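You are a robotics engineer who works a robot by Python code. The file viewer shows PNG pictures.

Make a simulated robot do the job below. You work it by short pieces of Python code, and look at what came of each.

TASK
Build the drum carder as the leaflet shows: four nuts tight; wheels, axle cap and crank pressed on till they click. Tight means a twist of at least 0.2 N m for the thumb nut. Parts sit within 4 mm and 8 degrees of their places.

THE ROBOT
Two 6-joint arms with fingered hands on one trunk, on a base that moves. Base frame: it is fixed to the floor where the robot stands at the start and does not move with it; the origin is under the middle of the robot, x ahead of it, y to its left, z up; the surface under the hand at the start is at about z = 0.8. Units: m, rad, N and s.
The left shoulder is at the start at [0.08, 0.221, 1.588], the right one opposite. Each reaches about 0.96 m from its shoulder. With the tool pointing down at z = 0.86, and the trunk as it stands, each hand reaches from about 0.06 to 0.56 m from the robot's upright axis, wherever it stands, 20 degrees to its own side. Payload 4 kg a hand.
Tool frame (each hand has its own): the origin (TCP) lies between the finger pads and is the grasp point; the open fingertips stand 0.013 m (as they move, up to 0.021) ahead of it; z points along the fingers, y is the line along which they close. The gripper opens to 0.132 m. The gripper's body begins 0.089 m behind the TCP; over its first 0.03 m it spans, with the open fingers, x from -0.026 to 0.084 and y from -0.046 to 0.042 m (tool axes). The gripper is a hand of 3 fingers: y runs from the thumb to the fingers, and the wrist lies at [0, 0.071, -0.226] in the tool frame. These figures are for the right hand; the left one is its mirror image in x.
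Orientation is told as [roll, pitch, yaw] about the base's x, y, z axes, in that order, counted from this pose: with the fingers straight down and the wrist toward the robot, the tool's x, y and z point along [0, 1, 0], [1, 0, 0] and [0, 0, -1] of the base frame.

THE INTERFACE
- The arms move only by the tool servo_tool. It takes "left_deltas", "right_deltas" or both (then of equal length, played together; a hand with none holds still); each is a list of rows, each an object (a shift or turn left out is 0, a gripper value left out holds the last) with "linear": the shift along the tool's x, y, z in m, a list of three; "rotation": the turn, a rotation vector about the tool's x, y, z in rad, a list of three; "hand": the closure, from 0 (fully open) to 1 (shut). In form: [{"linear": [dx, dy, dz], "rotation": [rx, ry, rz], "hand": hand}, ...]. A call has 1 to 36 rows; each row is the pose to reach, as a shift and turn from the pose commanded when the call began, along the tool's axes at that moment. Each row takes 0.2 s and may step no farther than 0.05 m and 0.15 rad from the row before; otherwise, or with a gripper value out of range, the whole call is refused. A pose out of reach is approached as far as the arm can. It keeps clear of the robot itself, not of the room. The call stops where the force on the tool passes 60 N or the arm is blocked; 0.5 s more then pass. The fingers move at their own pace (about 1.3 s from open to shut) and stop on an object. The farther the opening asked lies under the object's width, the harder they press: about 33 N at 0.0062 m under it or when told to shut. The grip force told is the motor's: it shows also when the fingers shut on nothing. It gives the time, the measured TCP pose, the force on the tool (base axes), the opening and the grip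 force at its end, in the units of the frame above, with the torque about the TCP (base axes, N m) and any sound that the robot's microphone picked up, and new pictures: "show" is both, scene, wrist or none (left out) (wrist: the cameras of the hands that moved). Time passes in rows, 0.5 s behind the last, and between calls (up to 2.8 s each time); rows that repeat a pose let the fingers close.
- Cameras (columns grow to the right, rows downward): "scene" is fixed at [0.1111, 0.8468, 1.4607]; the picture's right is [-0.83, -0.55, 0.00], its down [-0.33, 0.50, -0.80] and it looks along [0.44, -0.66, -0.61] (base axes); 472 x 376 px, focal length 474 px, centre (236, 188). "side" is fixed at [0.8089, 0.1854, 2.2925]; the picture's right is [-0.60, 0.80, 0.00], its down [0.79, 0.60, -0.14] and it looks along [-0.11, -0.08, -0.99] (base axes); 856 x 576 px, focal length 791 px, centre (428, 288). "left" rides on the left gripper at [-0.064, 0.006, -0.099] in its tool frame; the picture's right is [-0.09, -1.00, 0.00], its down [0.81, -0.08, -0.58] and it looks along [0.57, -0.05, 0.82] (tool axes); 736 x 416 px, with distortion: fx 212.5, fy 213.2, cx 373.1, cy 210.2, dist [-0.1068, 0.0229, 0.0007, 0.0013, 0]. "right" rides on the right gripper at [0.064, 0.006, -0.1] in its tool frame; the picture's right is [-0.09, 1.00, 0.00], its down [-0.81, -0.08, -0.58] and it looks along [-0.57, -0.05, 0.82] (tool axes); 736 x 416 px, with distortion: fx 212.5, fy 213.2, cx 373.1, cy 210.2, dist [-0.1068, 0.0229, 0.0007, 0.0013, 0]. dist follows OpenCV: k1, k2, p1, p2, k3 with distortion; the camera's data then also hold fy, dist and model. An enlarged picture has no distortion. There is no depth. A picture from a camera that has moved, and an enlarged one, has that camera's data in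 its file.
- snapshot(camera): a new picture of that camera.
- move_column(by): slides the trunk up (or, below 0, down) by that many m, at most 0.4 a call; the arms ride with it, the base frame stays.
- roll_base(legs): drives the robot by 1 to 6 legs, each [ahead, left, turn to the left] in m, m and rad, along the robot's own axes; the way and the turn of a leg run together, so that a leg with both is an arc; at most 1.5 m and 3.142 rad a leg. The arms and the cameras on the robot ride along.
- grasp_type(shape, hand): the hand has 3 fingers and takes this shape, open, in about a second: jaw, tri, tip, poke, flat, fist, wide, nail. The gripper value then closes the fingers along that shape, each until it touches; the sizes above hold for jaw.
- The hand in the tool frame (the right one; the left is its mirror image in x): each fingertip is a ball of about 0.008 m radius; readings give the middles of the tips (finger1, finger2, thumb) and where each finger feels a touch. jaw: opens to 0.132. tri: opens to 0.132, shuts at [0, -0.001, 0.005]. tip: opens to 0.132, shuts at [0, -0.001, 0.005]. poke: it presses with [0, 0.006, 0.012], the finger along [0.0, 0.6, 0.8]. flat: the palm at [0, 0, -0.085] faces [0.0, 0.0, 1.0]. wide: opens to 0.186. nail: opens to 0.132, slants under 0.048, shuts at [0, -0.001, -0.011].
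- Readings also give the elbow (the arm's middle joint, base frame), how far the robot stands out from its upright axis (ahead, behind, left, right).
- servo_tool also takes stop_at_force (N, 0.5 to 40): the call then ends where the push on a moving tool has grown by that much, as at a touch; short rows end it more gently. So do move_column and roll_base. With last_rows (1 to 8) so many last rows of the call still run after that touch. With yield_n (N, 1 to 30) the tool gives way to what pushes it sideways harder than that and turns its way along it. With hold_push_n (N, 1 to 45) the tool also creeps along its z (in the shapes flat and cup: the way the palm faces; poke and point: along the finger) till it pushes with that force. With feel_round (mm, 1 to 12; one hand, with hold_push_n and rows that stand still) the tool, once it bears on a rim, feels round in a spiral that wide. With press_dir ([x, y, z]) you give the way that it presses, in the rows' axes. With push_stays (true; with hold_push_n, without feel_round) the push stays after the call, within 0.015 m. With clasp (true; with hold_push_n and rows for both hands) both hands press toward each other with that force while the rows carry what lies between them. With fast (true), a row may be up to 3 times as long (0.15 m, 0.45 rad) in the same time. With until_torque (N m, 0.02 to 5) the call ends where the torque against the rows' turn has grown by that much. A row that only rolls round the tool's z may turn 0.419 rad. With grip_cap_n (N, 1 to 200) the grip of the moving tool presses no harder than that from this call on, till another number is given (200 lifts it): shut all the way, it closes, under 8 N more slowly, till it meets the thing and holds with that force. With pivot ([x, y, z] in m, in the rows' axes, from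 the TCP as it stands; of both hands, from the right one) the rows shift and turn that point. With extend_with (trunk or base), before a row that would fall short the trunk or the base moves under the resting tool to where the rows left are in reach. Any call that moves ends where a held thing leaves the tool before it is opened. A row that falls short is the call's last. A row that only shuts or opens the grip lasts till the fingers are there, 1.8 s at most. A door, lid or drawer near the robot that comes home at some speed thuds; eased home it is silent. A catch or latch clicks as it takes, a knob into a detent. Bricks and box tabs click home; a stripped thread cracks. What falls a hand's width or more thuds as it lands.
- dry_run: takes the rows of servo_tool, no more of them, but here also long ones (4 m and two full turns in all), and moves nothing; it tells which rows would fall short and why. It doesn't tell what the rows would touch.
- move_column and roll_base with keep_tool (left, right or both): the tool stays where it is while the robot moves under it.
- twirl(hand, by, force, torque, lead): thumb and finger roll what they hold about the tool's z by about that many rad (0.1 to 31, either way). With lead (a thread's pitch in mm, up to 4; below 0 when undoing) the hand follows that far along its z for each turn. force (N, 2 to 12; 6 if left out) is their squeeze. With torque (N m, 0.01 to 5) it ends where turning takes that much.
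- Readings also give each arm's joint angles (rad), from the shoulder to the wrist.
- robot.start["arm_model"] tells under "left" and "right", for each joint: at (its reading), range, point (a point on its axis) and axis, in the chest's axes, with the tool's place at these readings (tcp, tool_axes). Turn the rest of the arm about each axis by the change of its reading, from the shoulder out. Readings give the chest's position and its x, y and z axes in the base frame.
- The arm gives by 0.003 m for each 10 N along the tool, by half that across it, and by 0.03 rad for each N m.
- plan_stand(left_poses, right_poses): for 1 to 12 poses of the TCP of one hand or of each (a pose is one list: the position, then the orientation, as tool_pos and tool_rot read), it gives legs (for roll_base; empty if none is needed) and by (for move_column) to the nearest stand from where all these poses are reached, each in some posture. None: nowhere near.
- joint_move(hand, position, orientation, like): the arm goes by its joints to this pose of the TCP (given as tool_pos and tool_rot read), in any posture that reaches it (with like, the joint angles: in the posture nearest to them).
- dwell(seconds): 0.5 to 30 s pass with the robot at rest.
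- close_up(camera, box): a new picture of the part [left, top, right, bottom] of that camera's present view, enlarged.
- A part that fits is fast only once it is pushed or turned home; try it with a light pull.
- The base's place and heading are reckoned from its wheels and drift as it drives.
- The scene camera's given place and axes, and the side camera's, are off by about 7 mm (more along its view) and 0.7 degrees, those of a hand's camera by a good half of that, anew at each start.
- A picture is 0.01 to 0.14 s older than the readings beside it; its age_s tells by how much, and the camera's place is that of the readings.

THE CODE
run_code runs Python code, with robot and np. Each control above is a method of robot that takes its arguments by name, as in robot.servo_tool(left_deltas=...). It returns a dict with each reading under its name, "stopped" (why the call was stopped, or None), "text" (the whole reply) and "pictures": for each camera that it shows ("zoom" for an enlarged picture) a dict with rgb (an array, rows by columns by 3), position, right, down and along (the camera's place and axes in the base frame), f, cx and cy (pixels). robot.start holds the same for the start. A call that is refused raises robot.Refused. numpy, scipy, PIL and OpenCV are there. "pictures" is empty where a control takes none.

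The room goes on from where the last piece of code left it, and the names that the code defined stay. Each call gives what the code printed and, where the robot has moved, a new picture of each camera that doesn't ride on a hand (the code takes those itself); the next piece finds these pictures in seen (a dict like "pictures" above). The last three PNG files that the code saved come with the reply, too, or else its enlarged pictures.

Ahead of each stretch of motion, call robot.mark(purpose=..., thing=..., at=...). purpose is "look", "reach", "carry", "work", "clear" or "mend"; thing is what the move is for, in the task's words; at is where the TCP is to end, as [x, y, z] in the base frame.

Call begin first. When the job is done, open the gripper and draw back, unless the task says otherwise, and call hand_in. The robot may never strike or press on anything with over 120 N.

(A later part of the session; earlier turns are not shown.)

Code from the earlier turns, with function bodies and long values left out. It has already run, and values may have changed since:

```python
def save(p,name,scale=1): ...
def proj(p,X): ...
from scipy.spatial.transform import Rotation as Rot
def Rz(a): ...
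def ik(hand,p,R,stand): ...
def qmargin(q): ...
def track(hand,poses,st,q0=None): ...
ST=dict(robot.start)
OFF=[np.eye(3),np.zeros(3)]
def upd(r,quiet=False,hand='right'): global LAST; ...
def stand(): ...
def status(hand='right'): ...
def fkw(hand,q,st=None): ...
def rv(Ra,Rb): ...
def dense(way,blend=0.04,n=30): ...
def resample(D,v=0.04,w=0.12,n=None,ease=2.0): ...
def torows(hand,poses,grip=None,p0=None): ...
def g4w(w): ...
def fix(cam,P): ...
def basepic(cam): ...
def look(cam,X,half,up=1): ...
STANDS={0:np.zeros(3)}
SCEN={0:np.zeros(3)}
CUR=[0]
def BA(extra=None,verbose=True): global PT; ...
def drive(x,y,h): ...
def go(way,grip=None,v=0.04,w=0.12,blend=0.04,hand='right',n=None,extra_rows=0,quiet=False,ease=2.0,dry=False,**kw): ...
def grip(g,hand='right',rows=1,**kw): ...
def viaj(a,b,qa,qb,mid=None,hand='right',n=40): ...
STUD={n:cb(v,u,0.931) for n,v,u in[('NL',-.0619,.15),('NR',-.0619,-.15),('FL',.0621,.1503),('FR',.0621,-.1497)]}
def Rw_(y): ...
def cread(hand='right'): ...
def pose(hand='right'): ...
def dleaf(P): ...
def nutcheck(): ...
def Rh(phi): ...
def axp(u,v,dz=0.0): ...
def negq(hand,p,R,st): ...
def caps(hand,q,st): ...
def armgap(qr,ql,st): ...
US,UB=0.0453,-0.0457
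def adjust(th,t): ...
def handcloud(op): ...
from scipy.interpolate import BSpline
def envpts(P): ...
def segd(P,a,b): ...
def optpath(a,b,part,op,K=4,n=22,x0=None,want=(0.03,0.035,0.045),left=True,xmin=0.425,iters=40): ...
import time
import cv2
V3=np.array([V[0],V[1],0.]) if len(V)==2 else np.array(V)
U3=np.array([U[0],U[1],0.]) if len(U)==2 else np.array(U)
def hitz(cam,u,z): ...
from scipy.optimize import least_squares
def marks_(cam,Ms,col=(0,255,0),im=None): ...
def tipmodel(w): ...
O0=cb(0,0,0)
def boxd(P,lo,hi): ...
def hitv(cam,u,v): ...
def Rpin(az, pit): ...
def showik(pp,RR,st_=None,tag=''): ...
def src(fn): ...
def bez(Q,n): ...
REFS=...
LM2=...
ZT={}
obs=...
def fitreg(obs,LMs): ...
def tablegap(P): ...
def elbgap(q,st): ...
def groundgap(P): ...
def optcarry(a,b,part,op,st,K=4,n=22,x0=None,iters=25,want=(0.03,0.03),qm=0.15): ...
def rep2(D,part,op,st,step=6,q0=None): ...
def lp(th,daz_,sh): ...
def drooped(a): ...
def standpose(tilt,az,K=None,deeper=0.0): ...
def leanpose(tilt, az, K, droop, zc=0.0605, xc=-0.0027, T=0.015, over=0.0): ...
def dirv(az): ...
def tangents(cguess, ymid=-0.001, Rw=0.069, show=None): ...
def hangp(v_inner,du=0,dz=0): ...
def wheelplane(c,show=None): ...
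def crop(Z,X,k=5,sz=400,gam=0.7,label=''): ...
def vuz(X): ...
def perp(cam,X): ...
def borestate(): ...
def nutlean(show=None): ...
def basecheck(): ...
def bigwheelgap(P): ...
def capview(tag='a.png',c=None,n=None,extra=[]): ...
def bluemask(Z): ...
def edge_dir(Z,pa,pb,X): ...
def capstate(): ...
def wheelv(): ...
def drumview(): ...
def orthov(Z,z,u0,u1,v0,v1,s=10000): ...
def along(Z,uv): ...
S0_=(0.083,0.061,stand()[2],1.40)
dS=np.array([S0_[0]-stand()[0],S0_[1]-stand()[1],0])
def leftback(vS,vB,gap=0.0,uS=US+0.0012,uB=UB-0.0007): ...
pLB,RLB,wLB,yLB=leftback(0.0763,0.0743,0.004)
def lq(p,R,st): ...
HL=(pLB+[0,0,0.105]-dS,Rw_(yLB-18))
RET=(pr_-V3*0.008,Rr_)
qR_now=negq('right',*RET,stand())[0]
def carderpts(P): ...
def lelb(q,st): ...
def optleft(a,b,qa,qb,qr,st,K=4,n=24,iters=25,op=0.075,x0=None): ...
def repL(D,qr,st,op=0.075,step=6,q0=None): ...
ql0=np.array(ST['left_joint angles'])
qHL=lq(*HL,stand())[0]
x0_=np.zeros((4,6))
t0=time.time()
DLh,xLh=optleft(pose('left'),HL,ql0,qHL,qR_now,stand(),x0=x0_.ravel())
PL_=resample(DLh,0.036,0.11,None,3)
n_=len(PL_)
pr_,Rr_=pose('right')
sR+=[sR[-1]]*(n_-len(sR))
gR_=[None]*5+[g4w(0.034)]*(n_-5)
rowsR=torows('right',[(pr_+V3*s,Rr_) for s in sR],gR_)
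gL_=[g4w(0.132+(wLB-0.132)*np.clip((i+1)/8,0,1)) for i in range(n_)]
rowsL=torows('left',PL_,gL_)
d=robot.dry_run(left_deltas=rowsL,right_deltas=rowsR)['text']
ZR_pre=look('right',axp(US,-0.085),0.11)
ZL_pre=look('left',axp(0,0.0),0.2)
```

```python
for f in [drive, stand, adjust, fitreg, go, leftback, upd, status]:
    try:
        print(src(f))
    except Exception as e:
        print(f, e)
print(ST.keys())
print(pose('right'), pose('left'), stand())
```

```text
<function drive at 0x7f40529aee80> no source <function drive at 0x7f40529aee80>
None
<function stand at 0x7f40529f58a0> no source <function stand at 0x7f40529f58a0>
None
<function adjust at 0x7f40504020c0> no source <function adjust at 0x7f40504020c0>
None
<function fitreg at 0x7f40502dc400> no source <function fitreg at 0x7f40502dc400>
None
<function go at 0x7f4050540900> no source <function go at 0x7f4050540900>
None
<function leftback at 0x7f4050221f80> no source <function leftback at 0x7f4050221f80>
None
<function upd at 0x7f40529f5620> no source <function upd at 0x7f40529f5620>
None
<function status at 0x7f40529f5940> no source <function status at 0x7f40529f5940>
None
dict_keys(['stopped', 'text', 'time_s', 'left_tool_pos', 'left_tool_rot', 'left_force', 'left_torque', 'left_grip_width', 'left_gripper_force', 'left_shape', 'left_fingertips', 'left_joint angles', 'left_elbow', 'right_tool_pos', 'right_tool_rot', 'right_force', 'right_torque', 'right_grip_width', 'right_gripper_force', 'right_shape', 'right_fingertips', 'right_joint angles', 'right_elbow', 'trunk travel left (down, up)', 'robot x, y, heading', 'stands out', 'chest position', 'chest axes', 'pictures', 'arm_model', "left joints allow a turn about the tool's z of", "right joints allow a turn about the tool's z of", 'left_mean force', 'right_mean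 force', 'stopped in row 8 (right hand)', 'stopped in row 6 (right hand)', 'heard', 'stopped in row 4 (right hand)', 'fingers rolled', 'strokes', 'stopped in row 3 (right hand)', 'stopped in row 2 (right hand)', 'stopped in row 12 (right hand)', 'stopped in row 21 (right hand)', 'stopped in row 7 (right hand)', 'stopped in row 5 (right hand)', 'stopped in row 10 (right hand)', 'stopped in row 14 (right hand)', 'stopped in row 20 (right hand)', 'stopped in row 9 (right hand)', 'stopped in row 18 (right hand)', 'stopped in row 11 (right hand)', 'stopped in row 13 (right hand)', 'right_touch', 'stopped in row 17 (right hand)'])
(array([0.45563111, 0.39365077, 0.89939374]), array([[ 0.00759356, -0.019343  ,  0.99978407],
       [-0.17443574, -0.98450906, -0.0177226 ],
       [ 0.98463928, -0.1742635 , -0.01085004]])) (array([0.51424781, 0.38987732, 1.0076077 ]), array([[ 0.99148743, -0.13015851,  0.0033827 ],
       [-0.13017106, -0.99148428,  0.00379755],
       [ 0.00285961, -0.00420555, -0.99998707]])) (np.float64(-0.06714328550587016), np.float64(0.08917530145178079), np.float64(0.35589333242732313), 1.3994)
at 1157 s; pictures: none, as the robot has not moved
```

```python
import dis, inspect
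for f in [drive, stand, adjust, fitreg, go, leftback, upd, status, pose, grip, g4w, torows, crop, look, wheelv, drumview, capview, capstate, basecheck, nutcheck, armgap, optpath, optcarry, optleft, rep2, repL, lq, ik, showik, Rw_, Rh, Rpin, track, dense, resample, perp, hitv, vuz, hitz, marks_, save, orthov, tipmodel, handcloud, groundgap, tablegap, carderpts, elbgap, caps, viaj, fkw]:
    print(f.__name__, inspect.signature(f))
dis.dis(drive)
```

```text
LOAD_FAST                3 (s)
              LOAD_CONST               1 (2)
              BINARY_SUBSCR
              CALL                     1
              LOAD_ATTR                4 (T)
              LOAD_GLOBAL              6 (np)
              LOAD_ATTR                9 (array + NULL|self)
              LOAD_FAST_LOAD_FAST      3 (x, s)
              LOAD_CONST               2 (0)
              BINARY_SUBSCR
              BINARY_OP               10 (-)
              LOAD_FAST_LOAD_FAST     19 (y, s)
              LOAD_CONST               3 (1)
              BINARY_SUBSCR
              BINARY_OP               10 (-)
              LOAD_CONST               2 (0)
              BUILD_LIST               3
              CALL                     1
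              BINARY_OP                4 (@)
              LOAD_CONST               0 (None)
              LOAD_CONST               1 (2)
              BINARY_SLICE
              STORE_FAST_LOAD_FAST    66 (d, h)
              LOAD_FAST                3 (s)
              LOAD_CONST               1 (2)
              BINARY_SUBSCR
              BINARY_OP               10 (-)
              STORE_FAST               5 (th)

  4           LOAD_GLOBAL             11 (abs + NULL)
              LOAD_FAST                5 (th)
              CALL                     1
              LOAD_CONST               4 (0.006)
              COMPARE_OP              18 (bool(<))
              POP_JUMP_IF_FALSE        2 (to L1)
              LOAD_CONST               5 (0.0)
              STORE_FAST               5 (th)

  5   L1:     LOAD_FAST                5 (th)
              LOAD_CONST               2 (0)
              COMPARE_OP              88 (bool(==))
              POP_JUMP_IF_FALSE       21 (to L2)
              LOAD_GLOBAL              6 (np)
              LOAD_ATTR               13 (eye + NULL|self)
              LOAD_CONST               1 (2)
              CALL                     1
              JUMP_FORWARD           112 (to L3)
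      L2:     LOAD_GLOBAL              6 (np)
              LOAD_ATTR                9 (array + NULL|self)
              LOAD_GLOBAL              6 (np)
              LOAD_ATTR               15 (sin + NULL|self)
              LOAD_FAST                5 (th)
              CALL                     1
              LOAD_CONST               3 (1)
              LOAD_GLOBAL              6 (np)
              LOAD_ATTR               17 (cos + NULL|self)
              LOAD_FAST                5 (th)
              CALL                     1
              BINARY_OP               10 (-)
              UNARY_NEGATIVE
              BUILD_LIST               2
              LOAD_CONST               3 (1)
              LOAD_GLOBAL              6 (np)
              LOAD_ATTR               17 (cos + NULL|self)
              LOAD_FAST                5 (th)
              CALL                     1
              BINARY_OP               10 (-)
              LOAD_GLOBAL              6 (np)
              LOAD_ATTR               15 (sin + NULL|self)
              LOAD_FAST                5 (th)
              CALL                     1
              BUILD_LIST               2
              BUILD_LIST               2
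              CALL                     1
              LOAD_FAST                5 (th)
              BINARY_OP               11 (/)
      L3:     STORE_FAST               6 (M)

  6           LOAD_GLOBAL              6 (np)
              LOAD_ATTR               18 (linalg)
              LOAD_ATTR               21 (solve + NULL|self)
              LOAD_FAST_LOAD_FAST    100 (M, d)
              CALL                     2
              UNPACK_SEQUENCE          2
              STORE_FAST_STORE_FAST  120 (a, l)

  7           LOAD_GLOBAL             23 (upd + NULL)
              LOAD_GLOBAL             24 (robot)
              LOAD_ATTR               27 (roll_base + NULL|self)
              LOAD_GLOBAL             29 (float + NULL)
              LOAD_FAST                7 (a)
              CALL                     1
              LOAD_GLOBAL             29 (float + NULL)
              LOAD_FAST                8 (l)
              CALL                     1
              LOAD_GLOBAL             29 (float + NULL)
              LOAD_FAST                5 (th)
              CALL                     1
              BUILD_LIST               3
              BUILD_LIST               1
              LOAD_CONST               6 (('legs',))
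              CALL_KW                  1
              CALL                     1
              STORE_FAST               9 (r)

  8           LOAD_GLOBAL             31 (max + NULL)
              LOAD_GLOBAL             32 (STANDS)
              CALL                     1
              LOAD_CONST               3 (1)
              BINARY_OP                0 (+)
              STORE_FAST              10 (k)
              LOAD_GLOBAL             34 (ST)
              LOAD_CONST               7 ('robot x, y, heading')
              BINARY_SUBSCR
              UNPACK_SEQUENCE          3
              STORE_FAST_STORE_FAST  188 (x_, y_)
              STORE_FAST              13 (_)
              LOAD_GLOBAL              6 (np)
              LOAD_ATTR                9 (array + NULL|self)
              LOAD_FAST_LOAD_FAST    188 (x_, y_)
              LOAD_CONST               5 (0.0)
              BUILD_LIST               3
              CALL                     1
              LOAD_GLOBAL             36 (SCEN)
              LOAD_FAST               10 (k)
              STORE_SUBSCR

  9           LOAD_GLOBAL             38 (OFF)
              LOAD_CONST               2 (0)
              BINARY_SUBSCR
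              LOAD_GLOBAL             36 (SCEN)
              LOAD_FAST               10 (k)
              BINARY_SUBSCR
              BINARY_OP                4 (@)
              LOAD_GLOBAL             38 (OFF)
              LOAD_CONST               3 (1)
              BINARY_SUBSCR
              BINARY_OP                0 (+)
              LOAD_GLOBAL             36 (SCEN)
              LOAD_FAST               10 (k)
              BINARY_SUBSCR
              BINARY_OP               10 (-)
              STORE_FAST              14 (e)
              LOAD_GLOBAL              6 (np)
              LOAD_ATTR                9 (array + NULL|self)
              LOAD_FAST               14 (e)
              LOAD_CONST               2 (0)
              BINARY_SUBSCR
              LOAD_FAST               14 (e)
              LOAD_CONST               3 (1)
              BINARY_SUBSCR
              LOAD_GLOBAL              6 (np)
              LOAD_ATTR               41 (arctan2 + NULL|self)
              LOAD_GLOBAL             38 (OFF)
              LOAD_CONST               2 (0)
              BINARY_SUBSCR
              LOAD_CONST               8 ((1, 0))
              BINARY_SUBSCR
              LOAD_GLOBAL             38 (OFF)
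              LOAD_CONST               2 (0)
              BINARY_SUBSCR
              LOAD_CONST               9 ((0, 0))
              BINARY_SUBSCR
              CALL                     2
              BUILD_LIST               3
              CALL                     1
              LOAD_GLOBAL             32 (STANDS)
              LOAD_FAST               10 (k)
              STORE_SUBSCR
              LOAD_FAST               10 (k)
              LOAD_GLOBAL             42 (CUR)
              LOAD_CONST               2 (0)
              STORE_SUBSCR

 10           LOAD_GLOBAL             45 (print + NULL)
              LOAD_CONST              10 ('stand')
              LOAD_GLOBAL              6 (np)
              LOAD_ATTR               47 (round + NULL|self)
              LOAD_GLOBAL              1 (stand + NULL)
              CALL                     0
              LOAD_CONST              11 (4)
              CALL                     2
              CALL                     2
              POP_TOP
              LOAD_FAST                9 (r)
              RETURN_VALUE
at 1157 s; pictures: none, as the robot has not moved
```

```python
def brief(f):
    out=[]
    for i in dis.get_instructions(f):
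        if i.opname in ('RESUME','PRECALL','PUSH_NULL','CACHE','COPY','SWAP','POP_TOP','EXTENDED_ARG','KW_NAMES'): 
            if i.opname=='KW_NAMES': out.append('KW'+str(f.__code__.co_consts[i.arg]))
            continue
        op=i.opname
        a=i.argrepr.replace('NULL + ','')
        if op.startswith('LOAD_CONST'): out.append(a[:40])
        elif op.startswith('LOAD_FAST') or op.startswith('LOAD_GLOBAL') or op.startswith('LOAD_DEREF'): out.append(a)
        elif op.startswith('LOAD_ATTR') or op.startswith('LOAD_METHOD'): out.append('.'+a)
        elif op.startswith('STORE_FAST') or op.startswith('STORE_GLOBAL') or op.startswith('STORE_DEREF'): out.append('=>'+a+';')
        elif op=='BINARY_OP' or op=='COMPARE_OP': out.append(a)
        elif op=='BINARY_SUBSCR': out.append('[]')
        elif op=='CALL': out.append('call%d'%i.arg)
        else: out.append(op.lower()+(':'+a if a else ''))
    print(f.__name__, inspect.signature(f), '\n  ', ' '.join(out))
for f in [stand, adjust, upd, pose, go, leftback, fitreg, grip, wheelv, drumview]:
    brief(f)
```

```text
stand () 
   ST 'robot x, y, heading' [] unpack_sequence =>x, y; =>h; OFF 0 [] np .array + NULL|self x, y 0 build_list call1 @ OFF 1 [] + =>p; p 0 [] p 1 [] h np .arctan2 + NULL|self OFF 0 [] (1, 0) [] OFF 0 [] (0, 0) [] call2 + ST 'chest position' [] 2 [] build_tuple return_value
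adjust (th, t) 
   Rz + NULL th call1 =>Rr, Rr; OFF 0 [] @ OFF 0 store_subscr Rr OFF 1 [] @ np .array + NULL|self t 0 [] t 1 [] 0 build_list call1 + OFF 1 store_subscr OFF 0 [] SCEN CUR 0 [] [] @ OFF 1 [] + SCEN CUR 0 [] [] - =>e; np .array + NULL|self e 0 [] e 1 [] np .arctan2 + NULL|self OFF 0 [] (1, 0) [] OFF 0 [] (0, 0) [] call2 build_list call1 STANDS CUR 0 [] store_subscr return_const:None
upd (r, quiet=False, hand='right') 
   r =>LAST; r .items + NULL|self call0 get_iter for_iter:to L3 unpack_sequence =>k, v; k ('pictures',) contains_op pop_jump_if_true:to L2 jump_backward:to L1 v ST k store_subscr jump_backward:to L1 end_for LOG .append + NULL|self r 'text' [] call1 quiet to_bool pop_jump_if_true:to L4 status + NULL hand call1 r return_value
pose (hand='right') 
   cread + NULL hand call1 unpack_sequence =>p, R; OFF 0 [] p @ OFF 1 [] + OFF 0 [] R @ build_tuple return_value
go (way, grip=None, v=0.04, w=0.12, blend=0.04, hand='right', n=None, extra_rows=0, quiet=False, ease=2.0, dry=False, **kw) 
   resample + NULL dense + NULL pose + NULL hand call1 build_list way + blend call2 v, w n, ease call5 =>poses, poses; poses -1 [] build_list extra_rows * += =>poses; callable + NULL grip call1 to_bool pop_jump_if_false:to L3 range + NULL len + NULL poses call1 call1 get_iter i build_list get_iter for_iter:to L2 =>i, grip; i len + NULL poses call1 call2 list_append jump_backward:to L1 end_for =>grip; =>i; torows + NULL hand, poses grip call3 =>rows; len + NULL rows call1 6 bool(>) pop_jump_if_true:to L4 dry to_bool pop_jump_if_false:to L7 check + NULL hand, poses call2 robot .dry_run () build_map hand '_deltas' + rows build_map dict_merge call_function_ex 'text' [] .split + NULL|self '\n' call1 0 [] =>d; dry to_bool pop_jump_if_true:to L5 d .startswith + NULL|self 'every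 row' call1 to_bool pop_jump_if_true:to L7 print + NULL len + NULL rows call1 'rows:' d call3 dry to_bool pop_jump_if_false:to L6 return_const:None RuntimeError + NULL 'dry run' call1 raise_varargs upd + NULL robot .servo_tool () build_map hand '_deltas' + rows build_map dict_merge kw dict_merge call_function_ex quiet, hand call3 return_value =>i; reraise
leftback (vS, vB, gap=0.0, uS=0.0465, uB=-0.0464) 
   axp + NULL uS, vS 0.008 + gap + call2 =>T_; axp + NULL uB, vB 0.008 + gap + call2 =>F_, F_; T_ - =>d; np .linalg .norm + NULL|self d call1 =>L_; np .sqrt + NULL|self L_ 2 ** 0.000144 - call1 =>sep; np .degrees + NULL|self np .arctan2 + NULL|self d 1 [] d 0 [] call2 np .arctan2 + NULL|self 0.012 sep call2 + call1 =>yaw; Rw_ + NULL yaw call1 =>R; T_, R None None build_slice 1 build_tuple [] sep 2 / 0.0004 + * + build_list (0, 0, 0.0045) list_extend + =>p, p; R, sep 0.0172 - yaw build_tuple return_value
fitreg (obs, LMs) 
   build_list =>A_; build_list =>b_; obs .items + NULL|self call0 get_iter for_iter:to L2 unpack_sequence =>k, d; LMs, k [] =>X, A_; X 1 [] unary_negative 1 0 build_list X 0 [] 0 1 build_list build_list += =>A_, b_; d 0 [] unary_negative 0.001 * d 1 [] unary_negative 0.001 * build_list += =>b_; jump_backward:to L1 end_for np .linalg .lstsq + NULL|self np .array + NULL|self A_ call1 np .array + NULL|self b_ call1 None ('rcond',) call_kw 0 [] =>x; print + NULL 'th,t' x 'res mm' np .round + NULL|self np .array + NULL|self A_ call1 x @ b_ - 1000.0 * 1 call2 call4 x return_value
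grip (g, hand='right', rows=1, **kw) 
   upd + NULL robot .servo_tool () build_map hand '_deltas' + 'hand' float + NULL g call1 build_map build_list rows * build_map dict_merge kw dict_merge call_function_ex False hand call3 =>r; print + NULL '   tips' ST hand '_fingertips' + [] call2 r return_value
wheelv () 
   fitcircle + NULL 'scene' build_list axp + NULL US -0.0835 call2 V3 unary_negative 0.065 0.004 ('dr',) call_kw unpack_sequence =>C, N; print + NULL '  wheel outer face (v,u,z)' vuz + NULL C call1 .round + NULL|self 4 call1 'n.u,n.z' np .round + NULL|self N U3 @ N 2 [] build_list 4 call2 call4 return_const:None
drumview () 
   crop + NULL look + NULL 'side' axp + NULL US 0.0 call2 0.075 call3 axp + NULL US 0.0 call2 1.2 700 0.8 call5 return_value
at 1157 s; pictures: none, as the robot has not moved
```

```python
def drive2(x,y,h,**kw):
    s=stand(); d=(Rz(s[2]).T@np.array([x-s[0],y-s[1],0]))[:2]; th=h-s[2]
    if abs(th)<0.006: th=0.0
    M=np.eye(2) if th==0 else np.array([[np.sin(th),-(1-np.cos(th))],[1-np.cos(th),np.sin(th)]])/th
    a,l=np.linalg.solve(M,d)
    r=upd(robot.roll_base(legs=[[float(a),float(l),float(th)]],**kw))
    k=max(STANDS)+1; x_,y_,_=ST['robot x, y, heading']; SCEN[k]=np.array([x_,y_,0.])
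    e=OFF[0]@SCEN[k]+OFF[1]-SCEN[k]; STANDS[k]=np.array([e[0],e[1],np.arctan2(OFF[0][1,0],OFF[0][0,0])]); CUR[0]=k
    print('stand',np.round(stand(),4)); return r
print(S0_, stand(), pLB, wLB)
print(type(ZR_pre), type(REFS), REFS.keys() if hasattr(REFS,'keys') else len(REFS))
print(LMs)
brief(look); brief(crop); brief(capview); brief(capstate); brief(basecheck); brief(status); brief(cread)
```

```text
(0.083, 0.061, np.float64(0.35589333242732313), 1.4) (np.float64(-0.06714328550587016), np.float64(0.08917530145178079), np.float64(0.35589333242732313), 1.3994) [0.66504984 0.3625184  0.9038    ] 0.0749434208177665
<class 'dict'> <class 'dict'> dict_keys(['US_scene', 'US_side', 'UB_scene', 'UB_side'])
Traceback (most recent call last):
  File "code430", line 13, in <module>
    print(LMs)
          ^^^
NameError: name 'LMs' is not defined
at 1157 s; pictures: none, as the robot has not moved
```

```python
import types
G=globals()
print([k for k,v in G.items() if isinstance(v,types.FunctionType)])
print([(k,list(v.keys())[:8]) for k,v in G.items() if isinstance(v,dict) and not k.startswith('_') and 'rgb' not in v][:80])
for f in [look,crop,capview,capstate,basecheck,status,cread]: brief(f)
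```

```text
'left', 'right']), ('PT', ['W1', 'W2', 'W3', 'W4', 'axB', 'axS', 'bFL', 'bFR']), ('AM', ['left', 'right']), ('jobs', ['tray', 'wallN', 'wallF', 'small', 'big', 'railN', 'railF', 'brush']), ('s', ['stopped', 'text', 'taken', 'pictures']), ('jobs2', ['tray', 'wallN', 'wallF', 'small', 'big', 'railN', 'railF']), ('opts', ['tray', 'wallN', 'wallF', 'small', 'big', 'railN', 'railF']), ('ST', ['stopped', 'text', 'time_s', 'left_tool_pos', 'left_tool_rot', 'left_force', 'left_torque', 'left_grip_width']), ('LAST', ['stopped', 'text', 'time_s', 'left_tool_pos', 'left_tool_rot', 'left_force', 'left_torque', 'left_grip_width']), ('VSTAND', [('left', np.float64(0.686), np.float64(0.1574), np.float64(1.1465)), ('right', np.float64(0.3701), np.float64(-0.2965), np.float64(1.217)), ('right', np.float64(0.6551), np.float64(-0.1482), np.float64(1.1285)), ('right', np.float64(0.5011), np.float64(-0.3415), np.float64(1.032)), ('right', np.float64(0.5649), np.float64(0.4038), np.float64(1.0616)), ('right', np.float64(0.6003), np.float64(0.2565), np.float64(1.0936)), ('right', np.float64(0.8338), np.float64(-0.16), np.float64(1.0254)), ('right', np.float64(0.5838), np.float64(-0.1215), np.float64(0.9891))]), ('STANDS', [0, 1, 2, 3, 4, 5, 6, 7]), ('SCEN', [0, 1, 2, 3, 4, 5, 6, 7]), ('c', ['upper', 'fore', 'elbow', 'wrist', 'hand', 'cam', 'fing']), ('cl', ['upper', 'fore', 'elbow', 'wrist', 'hand', 'cam', 'fing']), ('STUD', ['NL', 'NR', 'FL', 'FR']), ('G', ['robot', 'np', '__builtins__', 'seen', 'Image', 'cv2', 'json', 'k']), ('t1', ['Z', 'X', 'e1', 'e2', 'half', 'im', 'label']), ('t2', ['Z', 'X', 'e1', 'e2', 'half', 'im', 'label']), ('t3', ['Z', 'X', 'e1', 'e2', 'half', 'im', 'label']), ('t4', ['Z', 'X', 'e1', 'e2', 'half', 'im', 'label', 'o']), ('tA', ['Z', 'X', 'e1', 'e2', 'half',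 'im', 'label']), ('tB', ['Z', 'X', 'e1', 'e2', 'half', 'im', 'label']), ('tS', ['Z', 'X', 'e1', 'e2', 'half', 'im', 'label']), ('tC', ['Z', 'X', 'e1', 'e2', 'half', 'im', 'label']), ('tD', ['Z', 'X', 'e1', 'e2', 'half', 'im', 'label']), ('HP', ['box', 'palm', 'fing', 'thumb']), ('H', ['f2', 'f1', 'th', 'palm', 'box', 'knuckle']), ('keys', ['bigpick', 'bigpre', 'bigpress', 'smallpick', 'smallpre', 'cap', 'cappre', 'crank']), ('s2', ['stopped', 'text', 'taken', 'pictures']), ('LMK', ['cap', 'p1', 'p4', 'pocket', 'cornerR', 'hole', 'wheel']), ('REF0', ['cap', 'p1', 'p4', 'pocket', 'cornerR', 'hole', 'wheel']), ('REFS', ['US_scene', 'US_side', 'UB_scene', 'UB_side']), ('REF1', ['cap', 'p1', 'p4', 'pocket', 'cornerR', 'hole', 'wheel']), ('LM2', ['matNR', 'matNL', 'wheelhole', 'W4', 'nutNR', 'nutFR', 'bNR', 'hole']), ('ZT', ['matNR', 'matNL', 'wheelhole', 'W4', 'nutNR', 'nutFR', 'bNR', 'hole']), ('obs', ['matNR', 'matNL', 'wheelhole', 'W4', 'nutNR', 'nutFR', 'bNR', 'hole']), ('kw_', ['zc', 'xc']), ('NUTREF', [])]
look (cam, X, half, up=1) 
   basepic + NULL cam call1 =>base; fix + NULL cam, base call2 =>B; proj + NULL B, X call2 unpack_sequence =>u, v; base 'rgb' [] .shape None 2 binary_slice unpack_sequence =>H, W; np .asarray + NULL|self X call1 B 'position' [] - B 'along' [] @ =>d; max + NULL half, B 'f' [] * d / H 12 / call2 =>h, h; W * H / =>w; min + NULL h, H 2 / call2 =>h; min + NULL w, W 2 / call2 =>w; np .clip + NULL|self u, w W, w - call3 =>u; np .clip + NULL|self v, h H, h - call3 =>v; robot .close_up + NULL|self cam float + NULL u, w - call1 float + NULL v, h - call1 float + NULL u, w + call1 float + NULL v, h + call1 build_list ('camera', 'box') call_kw 'pictures' [] 'zoom' [] =>z; fix + NULL cam, z call2 =>Z; up 1 bool(!=) pop_jump_if_false:to L3 cv2 .resize + NULL|self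 Z 'rgb' [] None up, up cv2 .INTER_CUBIC ('fx', 'fy', 'interpolation') call_kw Z 'rgb' store_subscr ('f', 'cx', 'cy') get_iter for_iter:to L2 =>k, Z; k [] up * Z, k store_subscr jump_backward:to L1 end_for 'fy' Z contains_op pop_jump_if_false:to L3 Z 'fy' [] up * Z 'fy' store_subscr Z return_value
crop (Z, X, k=5, sz=400, gam=0.7, label='') 
   proj + NULL Z, X call2 =>u_; np .array + NULL|self k 0 sz 2 / k, u_ 0 [] * - k 1 - 2 / + build_list 0 k, sz 2 / k, u_ 1 [] * - k 1 - 2 / + build_list build_list np .float32 call2 =>M_; cv2 .warpAffine + NULL|self Z 'rgb' [] M_, sz sz build_tuple cv2 .INTER_CUBIC ('flags',) call_kw =>t_; np .clip + NULL|self 255 t_ 255.0 / gam ** * 0 255 call3 .astype + NULL|self np .uint8 call1 =>t_; dict + NULL Z call1 =>C_, t_; C_ 'rgb' store_subscr Z 'f' [] k * C_ 'f' store_subscr Z .get + NULL|self 'fy' Z 'f' [] call2 k * C_ 'fy' store_subscr Z 'cx' [] u_ 0 [] - k * sz 2 / + C_ 'cx' store_subscr Z 'cy' [] u_ 1 [] - k * sz 2 / + C_ 'cy' store_subscr label to_bool pop_jump_if_false:to L1 cv2 .putText + NULL|self t_, label (4, 16) 0 0.5 (255, 255, 0) 1 call7 C_ return_value
capview (tag='a.png', c=None, n=None, extra=[]) 
   pose + NULL 'right' call1 unpack_sequence =>p, R; c pop_jump_if_not_none:to L1 capB jump_forward:to L2 c =>c, n; pop_jump_if_not_none:to L3 capN jump_forward:to L4 n =>n; look + NULL 'right' p, R np .array + NULL|self build_list (0, 0, 0.01) list_extend call1 @ + 0.022 call3 =>Z; marks_ + NULL Z circ + NULL p, R c @ + 0.00875 R, n @ 24 call4 circ + NULL p, R c, n 0.015 * - @ + 0.00875 R, n @ 24 call4 build_list extra + call2 =>im; save + NULL np .clip + NULL|self 255 im 255.0 / 0.8 ** * 0 255 call3 .astype + NULL|self np .uint8 call1 tag 1.6 call3 Z return_value
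capstate () 
   pose + NULL 'right' call1 unpack_sequence =>p, R; np .array + NULL|self ST 'right_force' [] call1 =>F; print + NULL '  cap opening (v,u,z)' vuz + NULL p, R capB @ + call1 .round + NULL|self 4 call1 'F (v,u,z)' np .round + NULL|self F V3 @ F U3 @ F 2 [] build_list 1 call2 call4 return_const:None
basecheck () 
   build_list =>tl; ('bNL', 'bNR', 'bFL', 'bFR', 'hole') get_iter for_iter:to L2 =>k; look + NULL 'side' PT k [] 0.02 call3 =>Z; crop + NULL Z PT k [] 2 240 0.8 k call6 =>C_, tl; .append + NULL|self marks_ + NULL C_ PT k [] PT k [] V3 0.005 * + build_list build_list call2 call1 jump_backward:to L1 end_for ('NL', 'NR', 'FL', 'FR') get_iter for_iter:to L4 =>k; np .array + NULL|self build_list STUD k [] None 2 binary_slice list_extend 0.933 list_append call1 =>X; look + NULL 'side' X 0.02 call3 =>Z; crop + NULL Z, X 2 240 0.8 k call6 =>C_, tl; .append + NULL|self marks_ + NULL C_ circ + NULL X 0.013 build_list (0, 0, 1) list_extend 24 call4 X, X V3 0.005 * + build_list build_list call2 call1 jump_backward:to L3 end_for tl .append + NULL|self tl 0 [] 0 * call1 save + NULL np .vstack + NULL|self np .hstack + NULL|self tl None 5 binary_slice call1 np .hstack + NULL|self tl 5 None binary_slice call1 build_list call1 'b.png' 1.4 call3 return_const:None
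status (hand='right') 
   pose + NULL hand call1 unpack_sequence =>p, R; print + NULL 't' ST 'time_s' [] 'stopped' ST 'stopped' [] '| pos' np .round + NULL|self p 4 call2 'rpy' np .round + NULL|self R2rpy + NULL R call1 d2r / 2 call2 'F' ST hand '_force' + [] 'T' ST hand '_torque' + [] 'w' ST hand '_grip_width' + [] 'gf' ST hand '_gripper_force' + [] 'q' ST hand '_joint angles' + [] call18 ('time_s', 'left_', 'right_', 'trunk tra =>known; LAST 'text' [] .split + NULL|self '\n' call1 get_iter for_iter:to L3 =>l; l .startswith + NULL|self known call1 to_bool pop_jump_if_false:to L2 'touch' l contains_op pop_jump_if_true:to L2 jump_backward:to L1 print + NULL '   >' l call2 jump_backward:to L1 end_for return_const:None
cread (hand='right') 
   basepic + NULL hand call1 =>P; MR .copy + NULL|self call0 =>M; MP .copy + NULL|self call0 =>mp; hand 'left' bool(==) pop_jump_if_false:to L1 np .array + NULL|self build_list (-0.092, -0.9957, 0.002) list_extend build_list (0.814, -0.0755, -0.5758) list_extend build_list (0.5734, -0.0528, 0.8175) list_extend build_list call1 .T =>M; np .linalg .svd + NULL|self M call1 unpack_sequence =>U, _; =>Vt, U; Vt @ =>M, mp; 0 [] -1 *= store_subscr np .linalg .svd + NULL|self camR + NULL P call1 call1 unpack_sequence =>U, _; =>Vt, U; Vt @ M .T @ =>R; np .array + NULL|self P 'position' [] call1 R, mp @ - R build_tuple return_value
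at 1157 s; pictures: none, as the robot has not moved
```

```python
print([k for k,v in G.items() if isinstance(v,types.FunctionType)])
print({k:np.round(v,4) for k,v in LM2.items()})
print(obs)
print(type(ZT['matNR']), ZT['matNR'].keys() if isinstance(ZT['matNR'],dict) else None)
print(ZR_pre.keys())
print({k:np.round(v,4) for k,v in PT.items()})
```

```text
['save', 'mosaic', 'proj', 'ray', 'onz', 'tri', 'stitch', 'src', 'L', 'ortho', 'hand_mosaic', 'least_squares', 'rpy2R', 'R2rpy', 'camR', 'addobs', 'addortho', 'corr', 'BA', 'extra', 'fix', 'look', 'sideo', 'fk', 'Ry', 'Rz', 'Rx', 'ik', 'lf', 'cb', 'Rdown', 'wrap', 'qmargin', 'track', 'carry', 'onplane', 'show', 'upd', 'pose', 'stand', 'status', 'chest2w', 'fkw', 'rv', 'dense', 'resample', 'torows', 'jpath', 'check', 'g4w', 'z_', 'basepic', 'tile', 't2px', 'sheet', 'clk', 'ob', 'addclick', 'vkey', 'standT', '_extra0', 'drive', 'column', 'go', 'grip', 'frames', 'circ', 'draw', 'tipsw', 'tipmarks', '_extra1', 'predrive', 'addZ', 'refix', 'kabsch', 'inhand', 'handfor', 'rect', 'modeltiles', 'fitpose', '_extra2', 'slots', 'partpose', 'rel', 'wp', 'handpts', 'armpts', 'leafgap', 'pathinfo', 'jseg', 'qof', 'viaj', 'railrel', 'railat', 'f', 'over', 'draw_', 'ptile', 'ring', 'Rw_', 'at_stud', 'studview', 'big', 'cread', 'rpose', 'letgo_go', 'take_washer', 'lower_washer', 'washview', 'probe', 'nutview', 'lower_nut', 'nutclose', 'yawscan', 'ranges', 'ease_', 'stroke', 'strokes', 'tighten', 'polar', 'nutoff', 'nutpick', 'take_nut', 'depth', 'rundown', 'firm', 'dleaf', 'boxpts', 'nudge', 'Rside', 'Rt', 'sph', 'cylx', 'plan', 'nutrings', 'swing', 'hts', 'edges', 'sideview', 'swing2', 'nutmarks', 'Rs_', 'firm2', 'nutcheck', 'Rh', 'axp', 'bestq', 'summ', 'negq', 'emu', 'jl', 'tst', 'caps', 'sd', 'armgap', 'tipsbox', 'axmarks', 'adjust',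 'gw', 'prof', 'edgepts', 'fitcircle', 'wheelfit', 'align', 'envgap', 'handcloud', 'report', 'carrypath', 'minimize', 'envpts', 'segd', 'optpath', 'seed', 'allnames', 'drawpts', 'txt', 'fld', 'hitz', 'lin', 'wstate', 'qtraj', 'bias', 'rowsof', 'marks_', 'Rlev', 'dry1', 'tipmodel', 'boxd', 'tipgap', 'evalQ', 'costQ', 'rot', 'upr', 'f_', 'sols', 'hitv', 'Rpin', 'showik', 'mg_', 'Rtilt', 'vpush', 'bez', 'evalL', 'pinchpose', 'fitreg', 'wheelgap', 'tablegap', 'elbgap', 'tiltpose', 'swingpath', 'wheelpart', 'groundgap', 'liftpose', 'optcarry', 'rep2', 'sideview_w', 'lp', 'drooped', 'bigfit', 'standpose', 'leanpose', 'dirv', 'tangents', 'wheelplane', 'hangp', 'crop', 'vuz', 'perp', 'borestate', 'nutlean', 'basecheck', 'bigwheelgap', 'capview', 'bluemask', 'edge_dir', 'capstate', 'wheelv', 'drumview', 'orthov', 'along', 'leftback', 'lq', 'carderpts', 'lelb', 'optleft', 'repL', 'brief', 'drive2']
{'matNR': array([ 0.4396, -0.3352,  0.8171]), 'matNL': array([0.4189, 0.124 , 0.8171]), 'wheelhole': array([ 0.4393, -0.1855,  0.8322]), 'W4': array([ 0.5034, -0.0462,  0.8295]), 'nutNR': array([0.5206, 0.2018, 0.933 ]), 'nutFR': array([0.6447, 0.2105, 0.933 ]), 'bNR': array([0.4963, 0.1548, 0.8242]), 'hole': array([0.5838, 0.1908, 0.8247])}
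{'matNR': (0.5, -0.67), 'matNL': (2.56, -0.2), 'wheelhole': (1.7, -1.0), 'W4': (1.5, -0.7), 'nutNR': (2.2, -2.0), 'nutFR': (2.8, -2.7), 'bNR': (2.6, -1.0), 'hole': (2.0, -1.9)}
<class 'dict'> dict_keys(['position', 'right', 'down', 'along', 'f', 'cx', 'cy', 'age_s', 'rgb', 'raw', 'cam'])
dict_keys(['position', 'right', 'down', 'along', 'f', 'cx', 'cy', 'age_s', 'rgb', 'raw', 'cam'])
{'W1': array([0.4969, 0.0976, 0.8294]), 'W2': array([0.4992, 0.0497, 0.8294]), 'W3': array([0.5013, 0.0015, 0.8293]), 'W4': array([ 0.5034, -0.0462,  0.8295]), 'axB': array([0.5444, 0.0556, 0.8834]), 'axS': array([ 0.5497, -0.0595,  0.8451]), 'bFL': array([0.6477, 0.5562, 0.8245]), 'bFR': array([0.6757, 0.1678, 0.8245]), 'bNL': array([0.4683, 0.5433, 0.8245]), 'bNR': array([0.4963, 0.1548, 0.8242]), 'bigw': array([ 0.6634, -0.2434,  0.8406]), 'hole': array([0.5838, 0.1908, 0.8247]), 'hub': array([ 0.7918, -0.2949,  0.8346]), 'mFL': array([0.573 , 0.4949, 0.8245]), 'mFR': array([0.5764, 0.4526, 0.8244]), 'mNL': array([0.5509, 0.4931, 0.8245]), 'mNR': array([0.554 , 0.451 , 0.8244]), 'matFL': array([0.8982, 0.1453, 0.8169]), 'matNL': array([0.4189, 0.124 , 0.8171]), 'matNR': array([ 0.4396, -0.3352,  0.8171]), 'nutA': array([0.7481, 0.1005, 0.8309]), 'nutB': array([ 0.5485, -0.1414,  0.8308]), 'nutC': array([ 4.522e-01, -4.000e-04,  8.305e-01]), 'nutD': array([0.448 , 0.0954, 0.8305]), 'railF_L': array([0.7871, 0.0606, 0.8421]), 'railF_R': array([ 0.8003, -0.2392,  0.8425]), 'railN_L': array([0.747 , 0.0589, 0.8419]), 'railN_R': array([ 0.7604, -0.2408,  0.8427]), 'sF_LF': array([0.6297, 0.5261, 0.8244]), 'sF_LN': array([0.6138, 0.5249, 0.8245]), 'sF_RF': array([0.654 , 0.1946, 0.8246]), 'sF_RN': array([0.6376, 0.1934, 0.8245]), 'sN_LF': array([0.5061, 0.5173, 0.8245]), 'sN_LN': array([0.4899,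 0.5161, 0.8247]), 'sN_RF': array([0.5298, 0.186 , 0.8245]), 'sN_RN': array([0.514 , 0.1848, 0.8246]), 'smallw': array([ 0.7003, -0.1287,  0.8401]), 'studFL': array([0.8768, 0.0649, 0.9289]), 'studFR': array([ 0.8899, -0.2348,  0.9281]), 'studNL': array([0.8317, 0.063 , 0.9287]), 'studNR': array([ 0.845 , -0.2367,  0.9283]), 'trayFL': array([ 0.5493, -0.2288,  0.8633]), 'trayFR': array([ 0.5533, -0.3166,  0.8639]), 'trayNL': array([ 0.4502, -0.2337,  0.8637]), 'trayNR': array([ 0.4539, -0.3211,  0.8637]), 't2FL': array([0.6059, 0.5211, 0.9703]), 't2FR': array([0.6116, 0.4339, 0.9709]), 't2NL': array([0.5082, 0.5143, 0.9874]), 't2NR': array([0.5149, 0.4276, 0.9884]), 'sFL': array([0.6234, 0.5099, 0.9314]), 'sNL': array([0.4991, 0.5011, 0.9313]), 'sNR': array([0.5206, 0.2018, 0.9315]), 'sFR': array([0.6447, 0.2105, 0.9313]), 'n4': array([ 0.5235, -0.1259,  0.8305])}
at 1157 s; pictures: none, as the robot has not moved
```

```python
LM3={'matNR':LM2['matNR'],'matNL':LM2['matNL'],'W4':LM2['W4'],'nutNR':LM2['nutNR'],'nutFR':LM2['nutFR'],'bNR':LM2['bNR'],'hole':LM2['hole'],'hub':PT['hub'],'bFR':PT['bFR'],'nutFL':np.array([*STUD['FL'][:2],0.933])}
def orthot(Z,X,half=0.02,n=200):
    g=np.linspace(-half,half,n); xs,ys=np.meshgrid(g,g)
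    P=np.stack([X[0]+xs,X[1]+ys,np.full_like(xs,X[2])],-1).reshape(-1,3)
    d=P-np.array(Z['position']); zc=d@np.array(Z['along'])
    u=Z['cx']+Z['f']*(d@np.array(Z['right']))/zc; v=Z['cy']+Z.get('fy',Z['f'])*(d@np.array(Z['down']))/zc
    return cv2.remap(Z['rgb'],u.reshape(n,n).astype(np.float32),v.reshape(n,n).astype(np.float32),cv2.INTER_CUBIC)
REF3={k:look('side',X,0.03) for k,X in LM3.items()}
tl=[orthot(REF3[k],LM3[k]) for k in LM3]
save(np.vstack([np.hstack(tl[:5]),np.hstack(tl[5:])]),'a.png',1.3)
brief(proj); brief(fix); brief(basepic)
```

```text
proj (p, X) 
   np .asarray + NULL|self X float call2 =>X, X; p 'position' [] - =>d; d, p 'right' [] @ =>x, d; p 'down' [] @ =>y, d; p 'along' [] @ =>z; x, z / =>a, y; z / =>b; 'dist' p contains_op pop_jump_if_false:to L1 p 'dist' [] pop_jump_if_none:to L1 p 'dist' [] unpack_sequence =>k1, k2; =>p1, p2; =>k3, a; a * b, b * + =>r2; 1 k1, r2 * + k2, r2 * r2 * + k3, r2 3 ** * + =>f; a, f * 2 p1 * a * b * + p2, r2 2 a * a * + * + b, f * p1, r2 2 b * b * + * + 2 p2 * a * b * + =>b, a; np .stack + NULL|self p 'cx' [] p 'f' [] a * + p 'cy' [] p .get + NULL|self 'fy' p 'f' [] call2 b * + build_list -1 call2 return_value
fix (cam, P) 
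   dict + NULL P call1 =>Q; corr + NULL cam np .array + NULL|self P 'position' [] call1 camR + NULL P call1 call3 unpack_sequence =>p, R; np .array + NULL|self P 'position' [] call1 camR + NULL P call1 build_tuple Q 'raw' store_subscr cam ('left', 'right') contains_op pop_jump_if_false:to L1 OFF 0 [] p @ OFF 1 [] + =>p; OFF 0 [] R @ =>R; p, Q 'position' store_subscr R .T unpack_sequence Q 'right' store_subscr Q 'down' store_subscr Q 'along' store_subscr cam, Q 'cam' store_subscr Q return_value
basepic (cam) 
   cam 'scene' bool(==) pop_jump_if_false:to L1 S0 return_value cam 'side' bool(==) pop_jump_if_false:to L2 D0 return_value _base .get + NULL|self cam (None,) call2 0 [] len + NULL LOG call1 bool(!=) pop_jump_if_false:to L3 len + NULL LOG call1 robot .snapshot + NULL|self cam ('camera',) call_kw 'pictures' [] cam [] build_tuple _base cam store_subscr _base cam [] 1 [] return_value
at 1157 s; pictures: a.png
```

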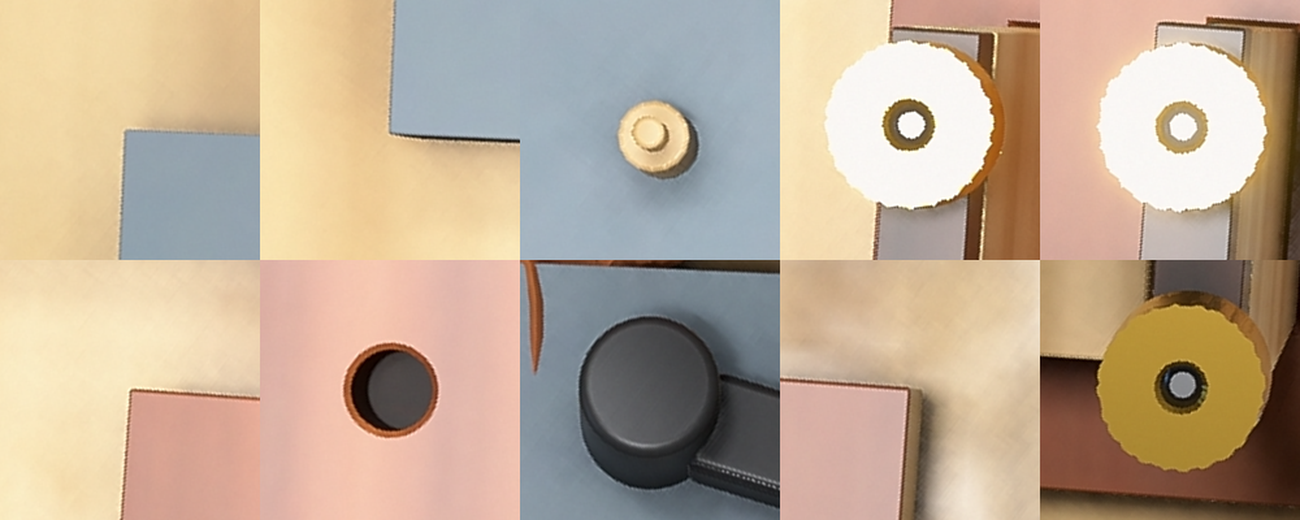

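```python
robot.mark(purpose='mend',thing='small drum axle',at=[float(x) for x in pLB+np.array([0,0,0.1])])
r=drive2(S0_[0],S0_[1],S0_[2],keep_tool='right')
status('left')
print(LAST['text'])
```

```text
t 1161.1 stopped None | pos [0.4527 0.3956 0.8999] rpy [ 89.39  10.09 -91.13] F [0.8, -0.5, 0.6] T [-0.06, 0.04, -0.01] w 0.0333 gf 0.0 q [-1.229, 0.286, 0.0, 0.913, -1.958, -1.016, -2.48]
stand [0.0807 0.0643 0.3629 1.4005]
t 1161.1 stopped None | pos [0.6613 0.3622 1.0074] rpy [ 1.300e-01 -1.000e-02 -9.746e+01] F [0.9, -0.2, -0.7] T [0.02, -0.03, 0.04] w 0.0736 gf 0.1 q [-0.367, 0.627, 0.0, 1.401, -0.724, -1.838, -1.96]
time_s: 1161.1
left_tool_pos: [0.67, 0.3518, 1.0081]
left_tool_rot: [0.004, 0.001, -1.719]
left_force: [0.9, -0.2, -0.7]
left_torque: [0.02, -0.03, 0.04]
left_grip_width: 0.0736
left_gripper_force: 0.1
left_shape: jaw
left_fingertips: [[-0.0112, 0.0455, 0.0048], [0.0125, 0.0444, 0.005], [0.0004, -0.0467, 0.0041]]
left_joint angles: [-0.367, 0.627, 0.0, 1.401, -0.724, -1.838, -1.96]
left_elbow: [0.3352, 0.2895, 1.1209]
right_tool_pos: [0.4604, 0.3882, 0.9005]
right_tool_rot: [1.56, 0.175, -1.604]
right_force: [0.8, -0.5, 0.6]
right_torque: [-0.06, 0.04, -0.01]
right_grip_width: 0.0333
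right_gripper_force: 0.0
right_shape: tip
right_fingertips: [[0.0124, 0.026, 0.0064], [-0.0111, 0.0254, 0.005], [0.0, -0.0253, 0.0051]]
right_joint angles: [-1.229, 0.286, 0.0, 0.913, -1.958, -1.016, -2.48]
right_elbow: [0.231, 0.0211, 1.052]
trunk travel left (down, up): [-0.653, 0.187]
robot x, y, heading: [0.0823, 0.0629, 0.346]
stands out: [0.698, 0.29, 0.314, 0.312]
chest position: [0.0831, 0.0613, 1.4005]
chest axes: [[0.9424, 0.3344, -0.0019], [-0.3344, 0.9424, -0.0006], [0.0016, 0.0012, 1.0]]
at 1161 s; pictures: scene, side
```

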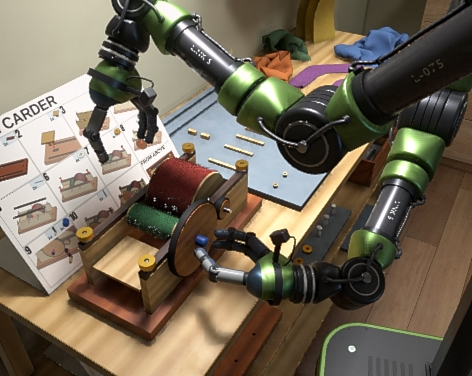

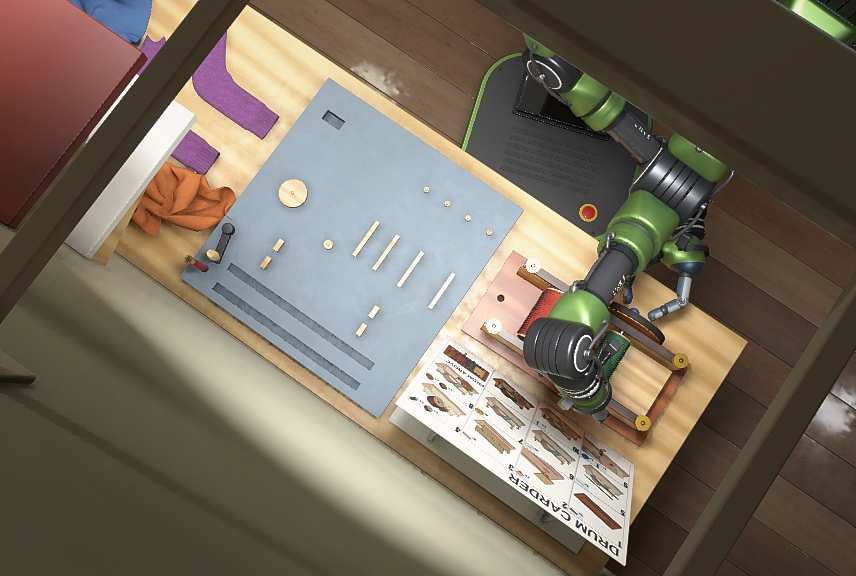

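```python
ZL=fix('left',basepic('left')); ZR=fix('right',basepic('right'))
save(np.vstack([ZL['rgb'],ZR['rgb']]),'a.png',1.5)
save(np.vstack([cv2.resize(ZL_pre['rgb'],(736,416)),cv2.resize(ZR_pre['rgb'],(736,416))]),'b.png',1.5)
print(ZL_pre['f'],ZR_pre['f'],ZL_pre['position'],ZR_pre['position'],ZR['position'])
```

```text
225.5 243.0 [0.44484165 0.39210679 1.1094563 ] [0.35051975 0.38025138 0.96344867] [0.34758772 0.38210157 0.96384761]
at 1161 s; pictures: a.png, b.png
```

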